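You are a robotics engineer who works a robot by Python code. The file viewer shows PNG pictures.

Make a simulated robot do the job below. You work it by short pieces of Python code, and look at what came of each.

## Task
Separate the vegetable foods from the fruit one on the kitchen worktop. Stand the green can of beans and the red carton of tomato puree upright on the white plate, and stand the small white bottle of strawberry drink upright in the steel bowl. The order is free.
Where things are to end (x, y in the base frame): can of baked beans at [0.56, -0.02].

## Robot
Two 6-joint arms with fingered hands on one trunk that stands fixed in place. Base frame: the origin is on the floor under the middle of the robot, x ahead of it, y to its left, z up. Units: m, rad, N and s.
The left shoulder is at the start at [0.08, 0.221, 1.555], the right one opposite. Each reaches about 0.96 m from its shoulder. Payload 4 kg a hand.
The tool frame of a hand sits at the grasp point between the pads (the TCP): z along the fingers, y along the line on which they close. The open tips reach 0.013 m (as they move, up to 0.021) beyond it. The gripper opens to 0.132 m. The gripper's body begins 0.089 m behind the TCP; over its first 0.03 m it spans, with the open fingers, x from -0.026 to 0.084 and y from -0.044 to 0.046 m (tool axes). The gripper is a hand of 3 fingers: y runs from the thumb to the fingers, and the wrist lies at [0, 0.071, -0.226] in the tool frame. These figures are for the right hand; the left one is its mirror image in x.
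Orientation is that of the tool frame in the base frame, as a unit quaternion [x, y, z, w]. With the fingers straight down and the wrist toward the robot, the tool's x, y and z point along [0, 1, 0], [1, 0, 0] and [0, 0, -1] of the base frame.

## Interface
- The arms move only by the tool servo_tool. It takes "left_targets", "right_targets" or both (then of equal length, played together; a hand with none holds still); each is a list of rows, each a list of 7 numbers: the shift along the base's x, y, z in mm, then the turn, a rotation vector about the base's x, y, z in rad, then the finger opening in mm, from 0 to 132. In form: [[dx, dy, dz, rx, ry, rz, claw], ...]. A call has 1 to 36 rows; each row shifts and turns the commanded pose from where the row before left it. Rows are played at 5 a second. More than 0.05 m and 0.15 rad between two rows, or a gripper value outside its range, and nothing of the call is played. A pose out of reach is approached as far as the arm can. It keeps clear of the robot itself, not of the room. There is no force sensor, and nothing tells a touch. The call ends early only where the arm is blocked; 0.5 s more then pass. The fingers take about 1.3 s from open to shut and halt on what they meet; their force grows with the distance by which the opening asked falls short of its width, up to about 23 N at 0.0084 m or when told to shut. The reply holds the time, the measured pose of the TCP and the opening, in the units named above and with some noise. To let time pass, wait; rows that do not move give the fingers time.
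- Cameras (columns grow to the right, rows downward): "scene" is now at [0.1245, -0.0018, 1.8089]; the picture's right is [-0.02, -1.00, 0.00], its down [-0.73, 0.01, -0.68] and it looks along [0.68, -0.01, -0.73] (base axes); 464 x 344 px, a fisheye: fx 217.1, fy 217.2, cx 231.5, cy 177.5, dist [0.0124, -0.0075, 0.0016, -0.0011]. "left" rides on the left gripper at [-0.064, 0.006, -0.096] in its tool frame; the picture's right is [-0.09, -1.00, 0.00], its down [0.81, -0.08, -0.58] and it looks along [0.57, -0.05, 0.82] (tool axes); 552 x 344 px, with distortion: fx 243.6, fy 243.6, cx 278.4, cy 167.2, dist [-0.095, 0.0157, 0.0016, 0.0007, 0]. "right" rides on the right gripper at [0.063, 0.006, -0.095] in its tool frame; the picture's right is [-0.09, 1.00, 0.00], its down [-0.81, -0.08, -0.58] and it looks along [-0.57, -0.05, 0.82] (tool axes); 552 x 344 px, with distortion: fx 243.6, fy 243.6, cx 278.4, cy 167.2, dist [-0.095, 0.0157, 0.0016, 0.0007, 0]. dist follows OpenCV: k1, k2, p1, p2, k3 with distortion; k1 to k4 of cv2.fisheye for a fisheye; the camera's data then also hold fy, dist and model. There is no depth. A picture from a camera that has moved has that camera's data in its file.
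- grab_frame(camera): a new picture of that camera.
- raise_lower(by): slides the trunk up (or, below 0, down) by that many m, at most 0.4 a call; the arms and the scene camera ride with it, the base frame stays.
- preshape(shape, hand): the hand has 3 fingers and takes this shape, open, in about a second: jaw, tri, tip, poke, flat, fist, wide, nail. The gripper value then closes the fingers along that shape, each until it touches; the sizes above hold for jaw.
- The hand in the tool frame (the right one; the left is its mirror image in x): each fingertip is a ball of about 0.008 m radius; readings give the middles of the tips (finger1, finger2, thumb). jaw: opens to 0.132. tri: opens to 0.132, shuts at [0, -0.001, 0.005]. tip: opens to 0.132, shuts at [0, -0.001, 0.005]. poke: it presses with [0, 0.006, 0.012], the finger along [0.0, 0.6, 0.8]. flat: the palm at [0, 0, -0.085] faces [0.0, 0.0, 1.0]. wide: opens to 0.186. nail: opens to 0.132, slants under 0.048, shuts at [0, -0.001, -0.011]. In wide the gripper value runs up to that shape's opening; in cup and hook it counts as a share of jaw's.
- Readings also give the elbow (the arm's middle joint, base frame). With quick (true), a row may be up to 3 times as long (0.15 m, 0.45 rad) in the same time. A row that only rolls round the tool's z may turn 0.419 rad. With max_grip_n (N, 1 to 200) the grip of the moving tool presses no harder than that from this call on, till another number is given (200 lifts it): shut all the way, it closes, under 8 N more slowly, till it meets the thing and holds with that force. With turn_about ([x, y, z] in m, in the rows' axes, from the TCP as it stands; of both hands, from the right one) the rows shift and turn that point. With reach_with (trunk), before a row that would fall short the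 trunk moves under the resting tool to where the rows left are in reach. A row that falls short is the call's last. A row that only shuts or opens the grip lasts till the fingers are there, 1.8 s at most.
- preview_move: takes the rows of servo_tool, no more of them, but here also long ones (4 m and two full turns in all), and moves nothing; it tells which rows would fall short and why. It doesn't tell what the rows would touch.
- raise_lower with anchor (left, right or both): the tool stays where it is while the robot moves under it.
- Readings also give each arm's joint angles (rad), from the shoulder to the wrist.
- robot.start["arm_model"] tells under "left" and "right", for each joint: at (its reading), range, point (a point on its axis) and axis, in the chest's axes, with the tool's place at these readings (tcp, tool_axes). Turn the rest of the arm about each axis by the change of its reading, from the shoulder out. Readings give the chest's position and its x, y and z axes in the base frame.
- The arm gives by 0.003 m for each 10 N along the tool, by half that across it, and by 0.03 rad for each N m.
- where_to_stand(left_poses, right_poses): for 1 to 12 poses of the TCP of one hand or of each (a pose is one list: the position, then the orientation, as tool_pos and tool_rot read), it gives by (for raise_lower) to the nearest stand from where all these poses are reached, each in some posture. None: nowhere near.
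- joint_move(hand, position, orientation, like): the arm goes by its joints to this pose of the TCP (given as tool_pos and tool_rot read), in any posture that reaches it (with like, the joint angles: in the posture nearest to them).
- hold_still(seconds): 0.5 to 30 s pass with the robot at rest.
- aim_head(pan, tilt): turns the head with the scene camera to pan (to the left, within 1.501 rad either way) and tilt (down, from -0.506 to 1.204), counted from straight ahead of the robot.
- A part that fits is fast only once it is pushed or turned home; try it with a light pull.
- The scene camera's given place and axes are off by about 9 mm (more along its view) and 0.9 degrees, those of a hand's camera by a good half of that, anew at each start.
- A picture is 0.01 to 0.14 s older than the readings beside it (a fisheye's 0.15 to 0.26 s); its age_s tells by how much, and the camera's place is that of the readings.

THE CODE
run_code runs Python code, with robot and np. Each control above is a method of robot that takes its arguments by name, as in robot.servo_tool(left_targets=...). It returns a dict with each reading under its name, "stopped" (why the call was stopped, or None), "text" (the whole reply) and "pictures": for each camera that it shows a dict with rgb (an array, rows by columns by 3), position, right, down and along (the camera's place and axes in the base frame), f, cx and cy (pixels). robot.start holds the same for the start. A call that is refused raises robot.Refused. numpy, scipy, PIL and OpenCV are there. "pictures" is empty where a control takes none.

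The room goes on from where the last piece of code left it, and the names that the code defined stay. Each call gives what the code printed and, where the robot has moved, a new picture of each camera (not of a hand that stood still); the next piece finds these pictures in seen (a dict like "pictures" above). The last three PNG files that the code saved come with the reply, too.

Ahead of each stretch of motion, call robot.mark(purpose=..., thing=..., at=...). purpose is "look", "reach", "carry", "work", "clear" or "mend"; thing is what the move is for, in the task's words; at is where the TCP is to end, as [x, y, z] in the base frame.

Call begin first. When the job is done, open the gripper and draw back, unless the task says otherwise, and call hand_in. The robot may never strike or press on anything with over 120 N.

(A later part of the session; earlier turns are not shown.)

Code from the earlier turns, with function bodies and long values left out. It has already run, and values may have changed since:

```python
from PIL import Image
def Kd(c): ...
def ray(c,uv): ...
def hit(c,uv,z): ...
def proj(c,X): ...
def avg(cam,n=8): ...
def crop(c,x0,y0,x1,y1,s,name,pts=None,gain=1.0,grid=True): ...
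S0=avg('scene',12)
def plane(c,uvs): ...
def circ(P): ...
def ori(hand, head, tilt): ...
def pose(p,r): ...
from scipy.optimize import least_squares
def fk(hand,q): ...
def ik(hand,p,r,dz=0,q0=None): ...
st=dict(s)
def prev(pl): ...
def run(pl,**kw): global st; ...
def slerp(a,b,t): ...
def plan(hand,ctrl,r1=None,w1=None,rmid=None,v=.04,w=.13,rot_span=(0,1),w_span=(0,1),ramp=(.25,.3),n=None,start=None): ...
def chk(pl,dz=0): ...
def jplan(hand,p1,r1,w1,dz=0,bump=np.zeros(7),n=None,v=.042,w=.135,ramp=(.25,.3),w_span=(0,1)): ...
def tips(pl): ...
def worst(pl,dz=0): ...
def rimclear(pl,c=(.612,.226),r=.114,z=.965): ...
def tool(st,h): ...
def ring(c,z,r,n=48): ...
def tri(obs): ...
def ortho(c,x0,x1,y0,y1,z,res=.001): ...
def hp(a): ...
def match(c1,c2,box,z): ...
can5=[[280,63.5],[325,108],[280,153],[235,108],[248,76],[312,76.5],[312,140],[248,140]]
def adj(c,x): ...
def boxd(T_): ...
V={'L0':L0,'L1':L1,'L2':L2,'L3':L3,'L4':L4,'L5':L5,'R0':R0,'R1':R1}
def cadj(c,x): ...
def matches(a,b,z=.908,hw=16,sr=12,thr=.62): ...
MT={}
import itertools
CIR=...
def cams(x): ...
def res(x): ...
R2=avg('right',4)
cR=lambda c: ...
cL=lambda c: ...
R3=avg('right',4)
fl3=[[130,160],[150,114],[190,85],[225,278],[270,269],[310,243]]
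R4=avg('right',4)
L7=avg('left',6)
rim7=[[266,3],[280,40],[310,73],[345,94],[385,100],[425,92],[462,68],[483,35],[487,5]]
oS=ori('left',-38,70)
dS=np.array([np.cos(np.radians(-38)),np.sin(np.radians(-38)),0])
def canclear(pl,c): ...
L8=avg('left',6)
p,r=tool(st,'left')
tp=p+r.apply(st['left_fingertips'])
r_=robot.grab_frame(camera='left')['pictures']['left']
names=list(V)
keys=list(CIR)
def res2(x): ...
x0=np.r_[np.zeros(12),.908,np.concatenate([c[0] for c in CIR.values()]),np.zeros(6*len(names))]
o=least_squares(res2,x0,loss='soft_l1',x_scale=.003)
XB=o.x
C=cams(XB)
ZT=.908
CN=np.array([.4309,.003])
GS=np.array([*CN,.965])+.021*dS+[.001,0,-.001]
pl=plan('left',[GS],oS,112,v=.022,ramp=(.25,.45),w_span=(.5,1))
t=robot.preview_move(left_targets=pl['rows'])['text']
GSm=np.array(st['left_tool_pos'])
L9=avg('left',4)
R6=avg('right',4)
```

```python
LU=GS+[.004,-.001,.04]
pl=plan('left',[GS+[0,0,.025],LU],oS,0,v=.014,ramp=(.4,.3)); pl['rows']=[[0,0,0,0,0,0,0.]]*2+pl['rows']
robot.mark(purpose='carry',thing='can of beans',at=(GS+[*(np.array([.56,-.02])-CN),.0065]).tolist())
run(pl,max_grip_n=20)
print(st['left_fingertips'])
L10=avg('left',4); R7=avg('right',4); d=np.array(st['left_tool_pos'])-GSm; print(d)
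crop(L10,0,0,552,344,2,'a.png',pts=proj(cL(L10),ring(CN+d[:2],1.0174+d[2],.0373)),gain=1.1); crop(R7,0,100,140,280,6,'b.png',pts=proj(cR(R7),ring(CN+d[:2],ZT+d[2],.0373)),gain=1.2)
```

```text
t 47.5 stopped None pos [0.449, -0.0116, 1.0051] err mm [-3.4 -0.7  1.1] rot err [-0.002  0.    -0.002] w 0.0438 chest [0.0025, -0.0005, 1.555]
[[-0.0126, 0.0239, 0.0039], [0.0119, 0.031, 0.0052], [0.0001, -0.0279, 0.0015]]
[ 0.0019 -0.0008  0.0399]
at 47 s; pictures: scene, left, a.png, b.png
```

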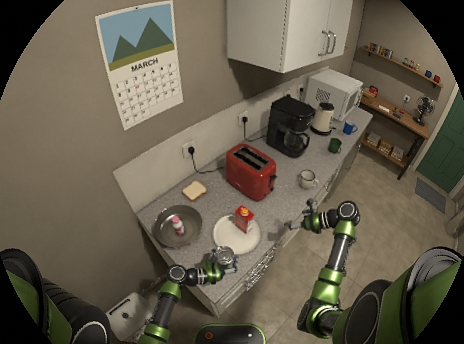

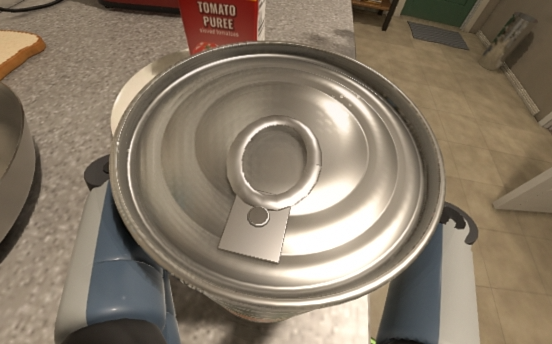

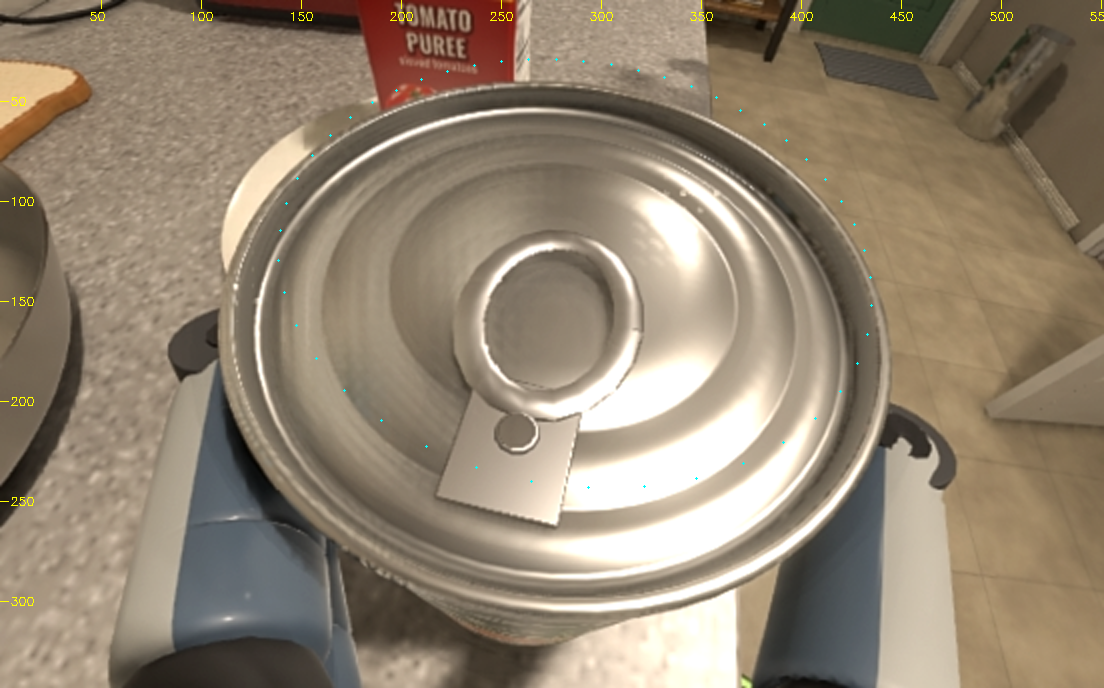

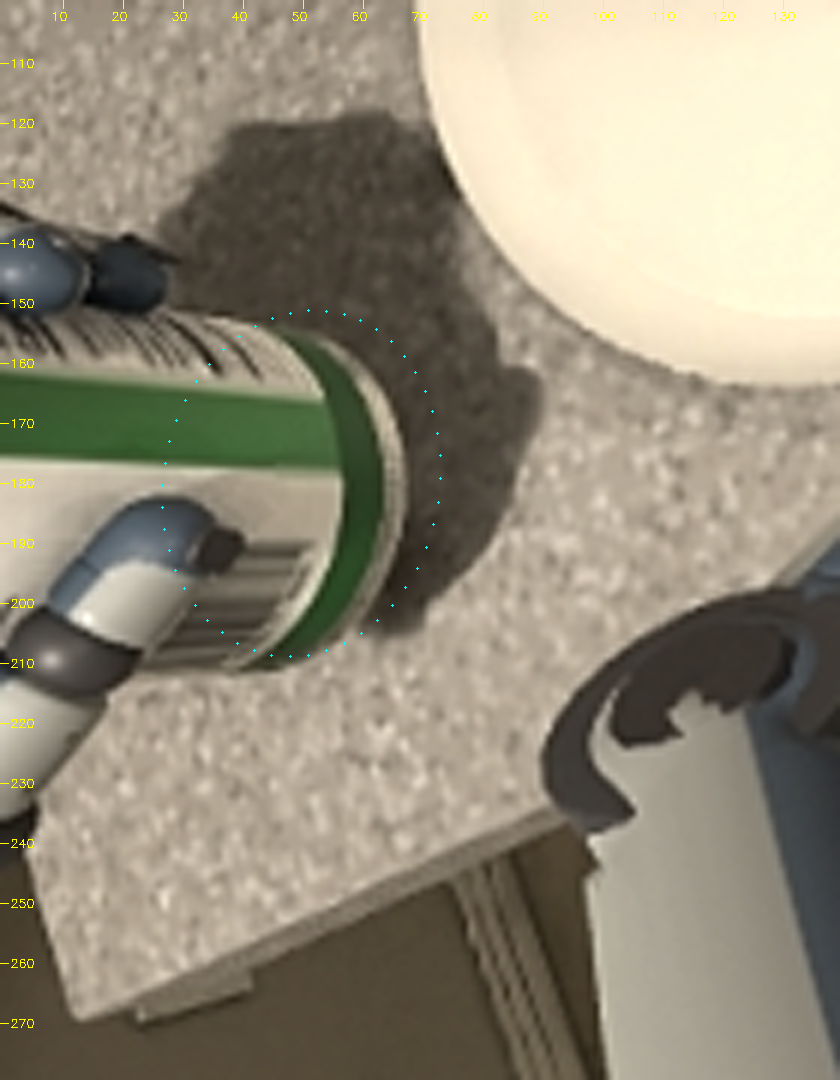

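```python
top10=[[265,41],[340,52],[405,95],[443.5,185],[410,258],[350,298],[290,307],[220,296],[150,254],[109.5,160],[135,97],[190,56]]
top9=[[270,27],[340,36],[400,70],[438.5,147],[410,208],[360,238],[300,248],[230,234],[170,195],[137.5,127],[155,78],[205,41]]
def fixr(c,uv,r,x0):
    o=least_squares(lambda x:np.linalg.norm(hit(c,uv,x[2])[:,:2]-x[:2],axis=1)-r,x0); return o.x.round(4),np.abs(o.fun).max().round(4)
print('before',fixr(cL(L9),top9,.0374,[.43,0,1.017]),'now',fixr(cL(L10),top10,.0374,[.43,0,1.057]))
f7=[[67.3,182],[65,168],[59,159],[64,196],[55,207],[45,211.3]]
f6=[[95.3,180],[93,167],[87,159],[92,194],[84,204],[72,208.3]]
def foot(c,uv,z):
    o=least_squares(lambda x:np.linalg.norm(hit(c,uv,z)[:,:2]-x[:2],axis=1)-.0373,[.42,.01]); return o.x.round(4)
print('foot before',foot(cR(R6),f6,ZT))
for z in (.944,.948,.952): print('foot now',z,foot(cR(R7),f7,z), 'L:',hit(cL(L10),[[265,322]],z).round(4))
print('L before',hit(cL(L9),[[270,301]],ZT).round(4))
L11=avg('left',2); print('change',np.abs(L11['rgb'].astype(float)-L10['rgb']).mean())
crop(L11,0,0,552,344,2,'a.png',pts=top10)
```

```text
before (array([0.4297, 0.0034, 1.0187]), np.float64(0.0011)) now (array([0.4263, 0.0097, 1.058 ]), np.float64(0.0009))
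foot before [0.431  0.0036]
foot now 0.944 [0.4251 0.0125] L: [[0.3956 0.0314 0.944 ]]
foot now 0.948 [0.4266 0.0087] L: [[0.3956 0.0315 0.948 ]]
foot now 0.952 [0.4282 0.0049] L: [[0.3956 0.0317 0.952 ]]
L before [[0.4001 0.025  0.908 ]]
change 11.793193882709808
at 47 s; pictures: a.png
```

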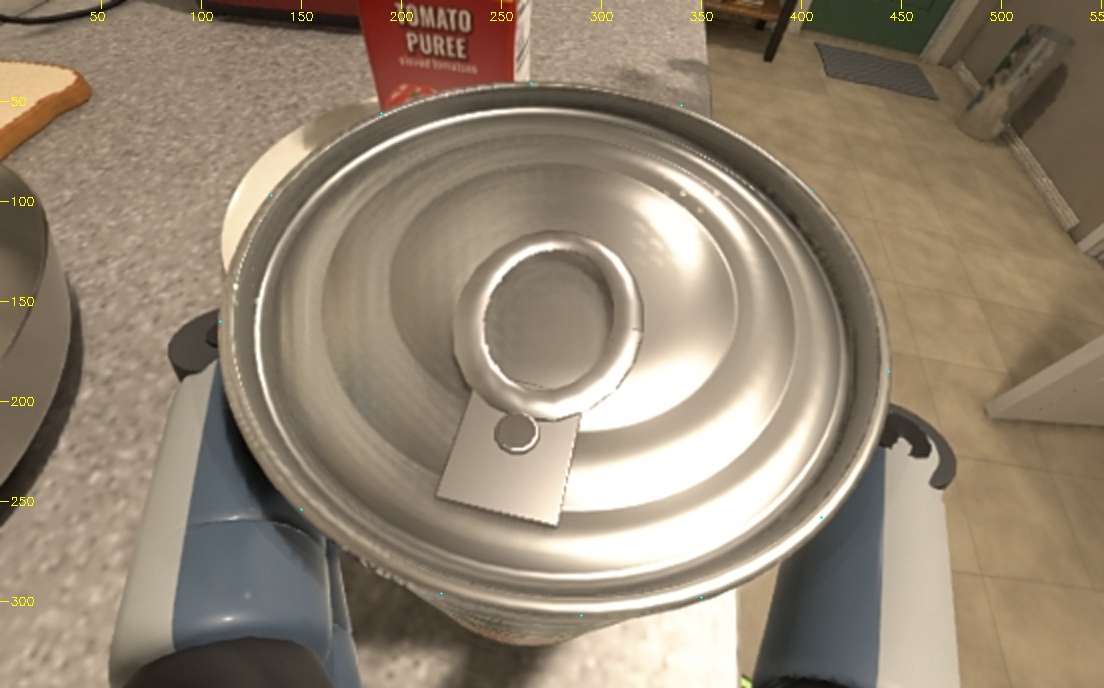

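```python
CNn=np.array([.4268,.0093]); PC=LU+[*(np.array([.56,-.02])-CNn),-.0335]+[-.0007,0,0]
pl=plan('left',[[PC[0]-.002,PC[1],LU[2]+.006],PC+[0,0,.018],PC],oS,0,v=.02,ramp=(.25,.45))
print(pl['P'].round(3)); t=robot.preview_move(left_targets=pl['rows'])['text']; print(t); assert 'every row is in reach' in t
pre=np.array(st['left_tool_pos'])
robot.mark(purpose='carry',thing='can of beans',at=PC.tolist())
run(pl)
print(st['left_fingertips'],np.array(st['left_tool_pos'])-pre)
L12=avg('left',4); R8=avg('right',4)
crop(L12,0,0,552,344,2,'a.png',pts=top10); crop(R8,0,10,230,200,5,'b.png',pts=proj(cR(R8),np.r_[ring([.56,-.02],.9154,.0373),ring([.56,-.02],1.0248,.0373)]),gain=1.0)
print(fixr(cL(L12),top10,.0374,[.56,-.02,1.025]))
```

```text
[[ 0.452 -0.011  1.004]
 [ 0.455 -0.012  1.004]
 [ 0.464 -0.014  1.005]
 [ 0.479 -0.017  1.005]
 [ 0.498 -0.021  1.006]
 [ 0.517 -0.025  1.006]
 [ 0.536 -0.03   1.006]
 [ 0.555 -0.034  1.006]
 [ 0.573 -0.038  1.004]
 [ 0.584 -0.04   0.997]
 [ 0.585 -0.04   0.985]
 [ 0.585 -0.04   0.977]
 [ 0.585 -0.04   0.972]
 [ 0.585 -0.04   0.97 ]]
every row is in reach
left fingertips at the last pose, as now bent (base frame): [[0.604, -0.026, 0.982], [0.603, -0.016, 0.959], [0.568, -0.064, 0.971]]
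t 50.3 stopped None pos [0.5834, -0.0407, 0.9733] err mm [-1.5 -0.5  2.8] rot err [-0.003 -0.001 -0.   ] w 0.0431 chest [0.004, -0.0016, 1.5562]
[[-0.0126, 0.0239, 0.0039], [0.0119, 0.031, 0.0052], [0.0, -0.0289, 0.0032]] [ 0.1344 -0.0291 -0.0318]
(array([ 0.5602, -0.0206,  1.0244]), np.float64(0.001))
at 50 s; pictures: scene, left, a.png, b.png
```

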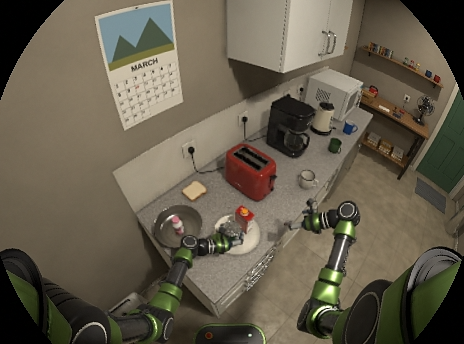

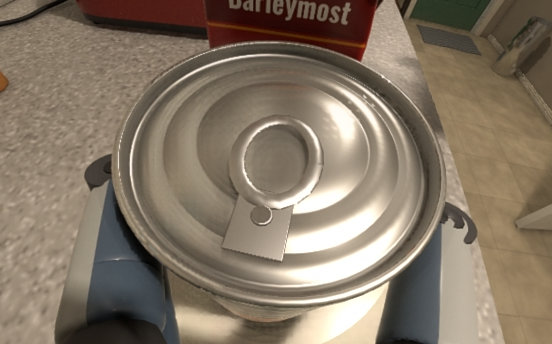

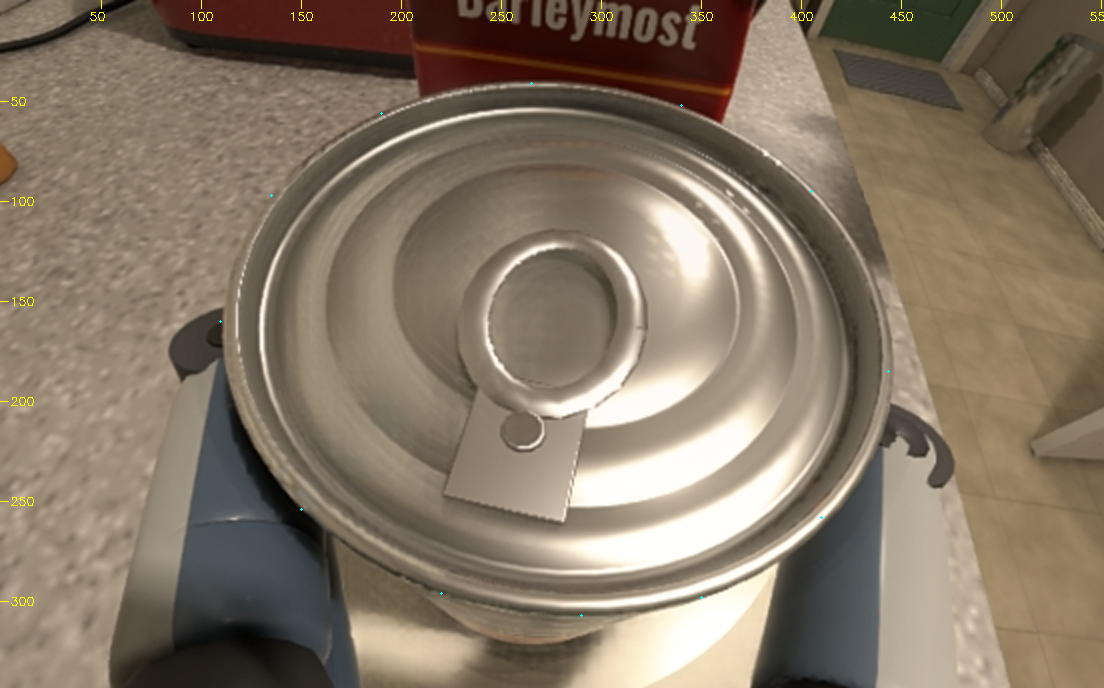

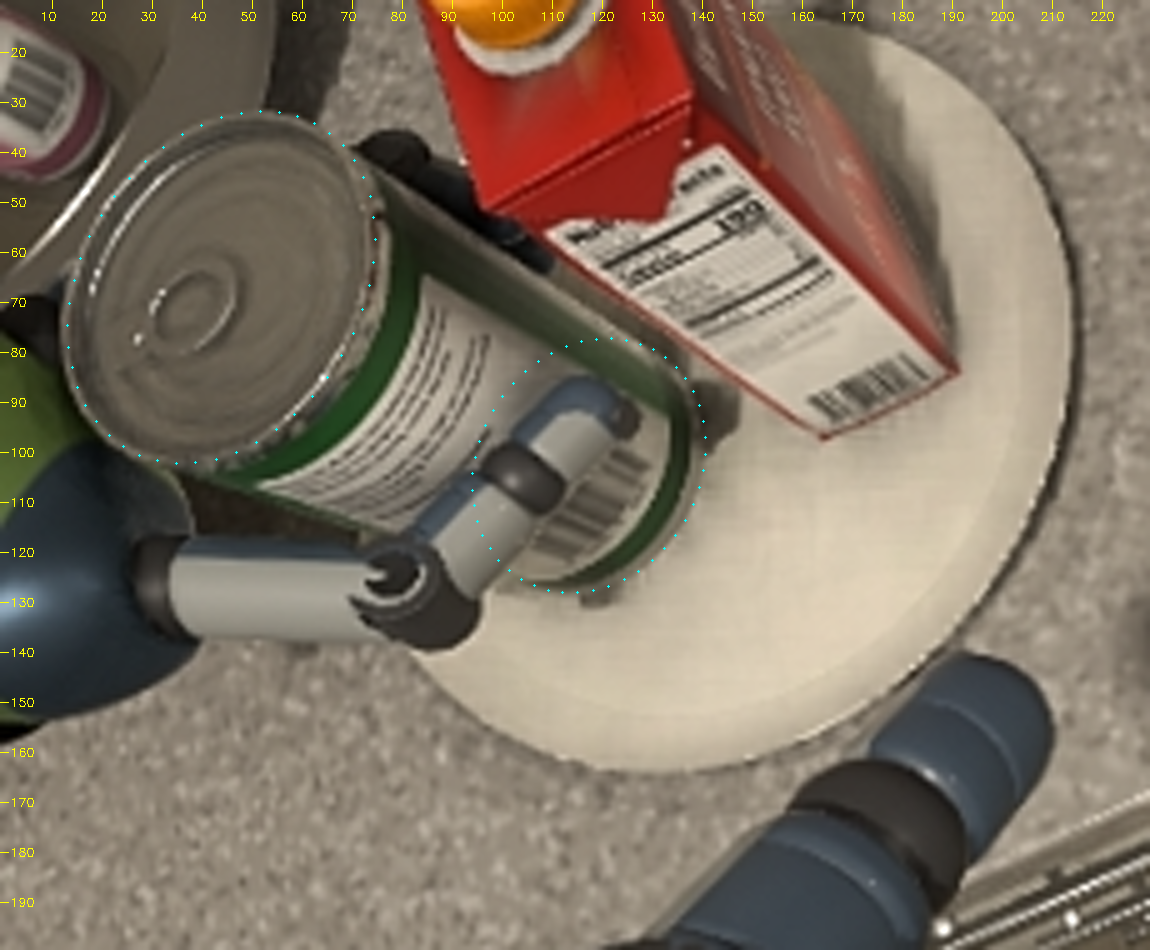

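```python
HF=PC-.15*dS+[0,0,.10]
pl=plan('left',[PC-.10*dS+[0,0,.02],HF],ori('left',-38,60),116,start=(PC,oS,116.),v=.032,rot_span=(.5,1))
pl['rows']=[[0,0,0,0,0,0,w] for w in (50.,70.,95.,116.)]+pl['rows']
print(pl['P'].round(3),canclear(pl,np.array([.56,-.02]))); t=robot.preview_move(left_targets=pl['rows'])['text']; print(t); assert 'every row is in reach' in t
robot.mark(purpose='clear',thing='can of beans',at=HF.tolist())
run(pl)
L13=avg('left',4); R9=avg('right',4); S9=avg('scene',8)
crop(L13,0,0,552,344,2,'a.png',pts=proj(cL(L13),np.r_[ring([.56,-.02],.9154,.0373),ring([.56,-.02],1.0248,.0373)]))
crop(R9,0,0,230,200,5,'b.png',pts=proj(cR(R9),np.r_[ring([.56,-.02],.9154,.0373),ring([.56,-.02],1.0248,.0373)]))
a=S0['rgb'][130:300,135:335]; b=S9['rgb'][130:300,135:335]; Image.fromarray(np.hstack([a,b])).resize((1600,680),Image.BICUBIC).save('c.png')
```

```text
[[ 0.585 -0.04   0.97 ]
 [ 0.579 -0.035  0.972]
 [ 0.56  -0.021  0.979]
 [ 0.537 -0.003  0.99 ]
 [ 0.515  0.014  1.006]
 [ 0.495  0.03   1.026]
 [ 0.479  0.043  1.049]
 [ 0.47   0.05   1.065]
 [ 0.467  0.052  1.07 ]] [0.032 0.029 0.022 0.022 0.032 0.048 0.063 0.072 0.075]
every row is in reach
left fingertips at the last pose, as now bent (base frame): [[0.487, 0.065, 1.08], [0.483, 0.077, 1.059], [0.449, 0.027, 1.07]]
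t 54.7 stopped None pos [0.4649, 0.0525, 1.0722] err mm [-1.8  0.4  1.7] rot err [0.002 0.001 0.001] w 0.1155 chest [0.003, -0.0006, 1.555]
at 55 s; pictures: scene, left, a.png, b.png, c.png
```

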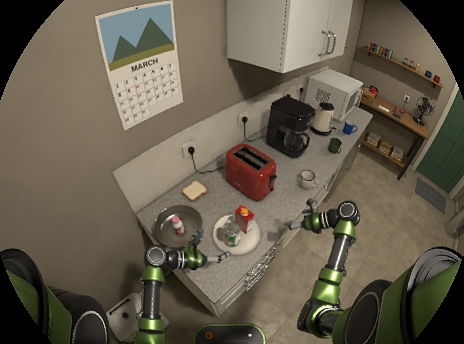

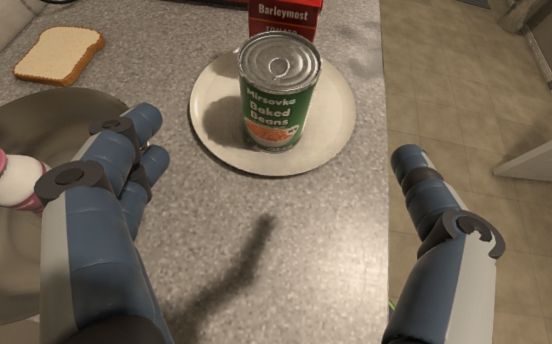

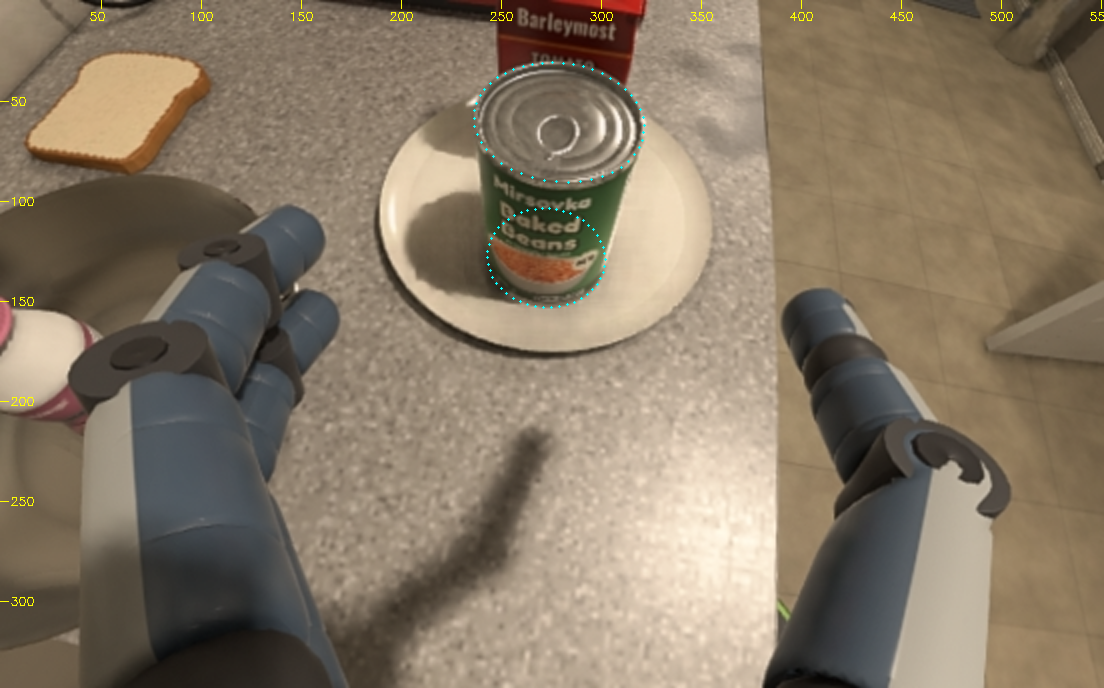

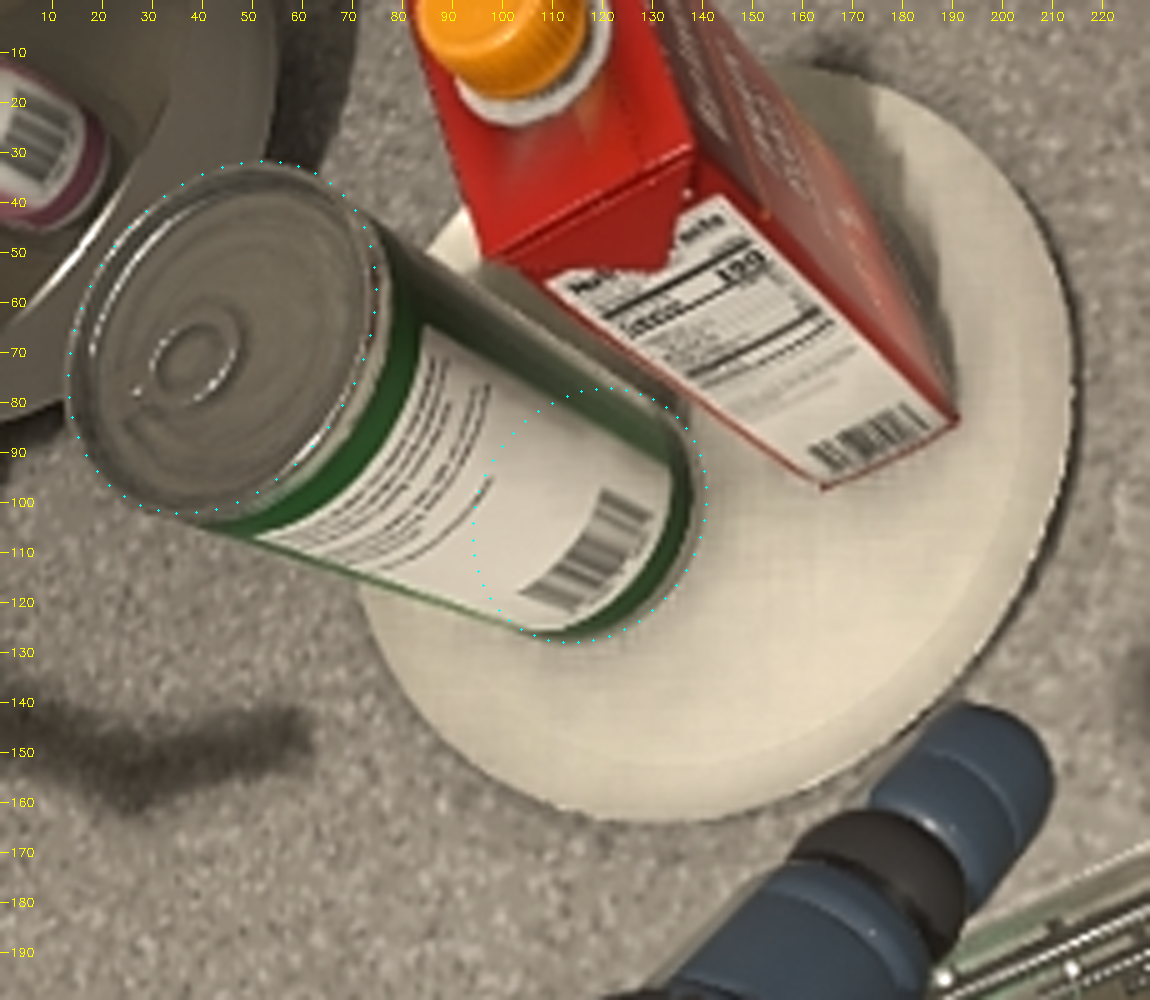

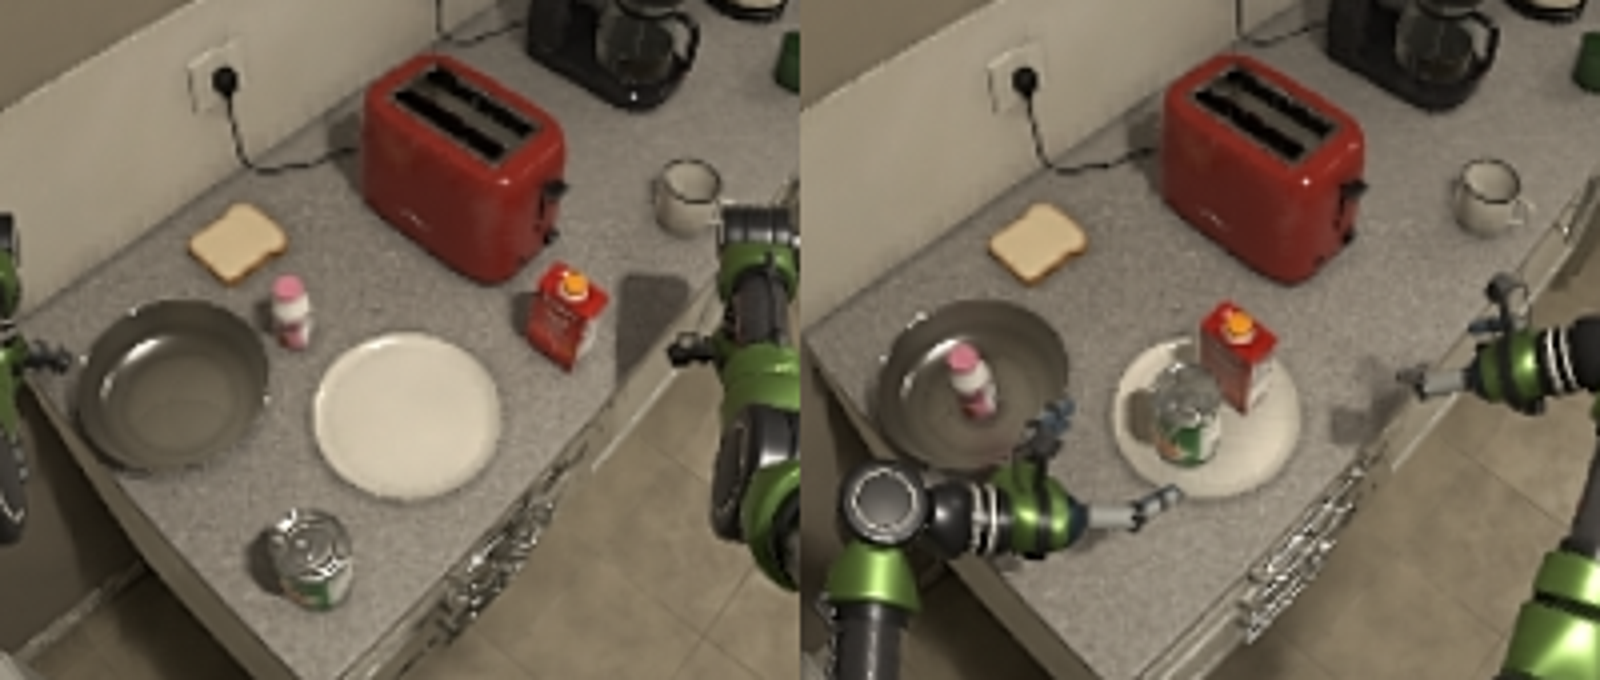

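Request:
hand_in()

```text
Handed in.
```

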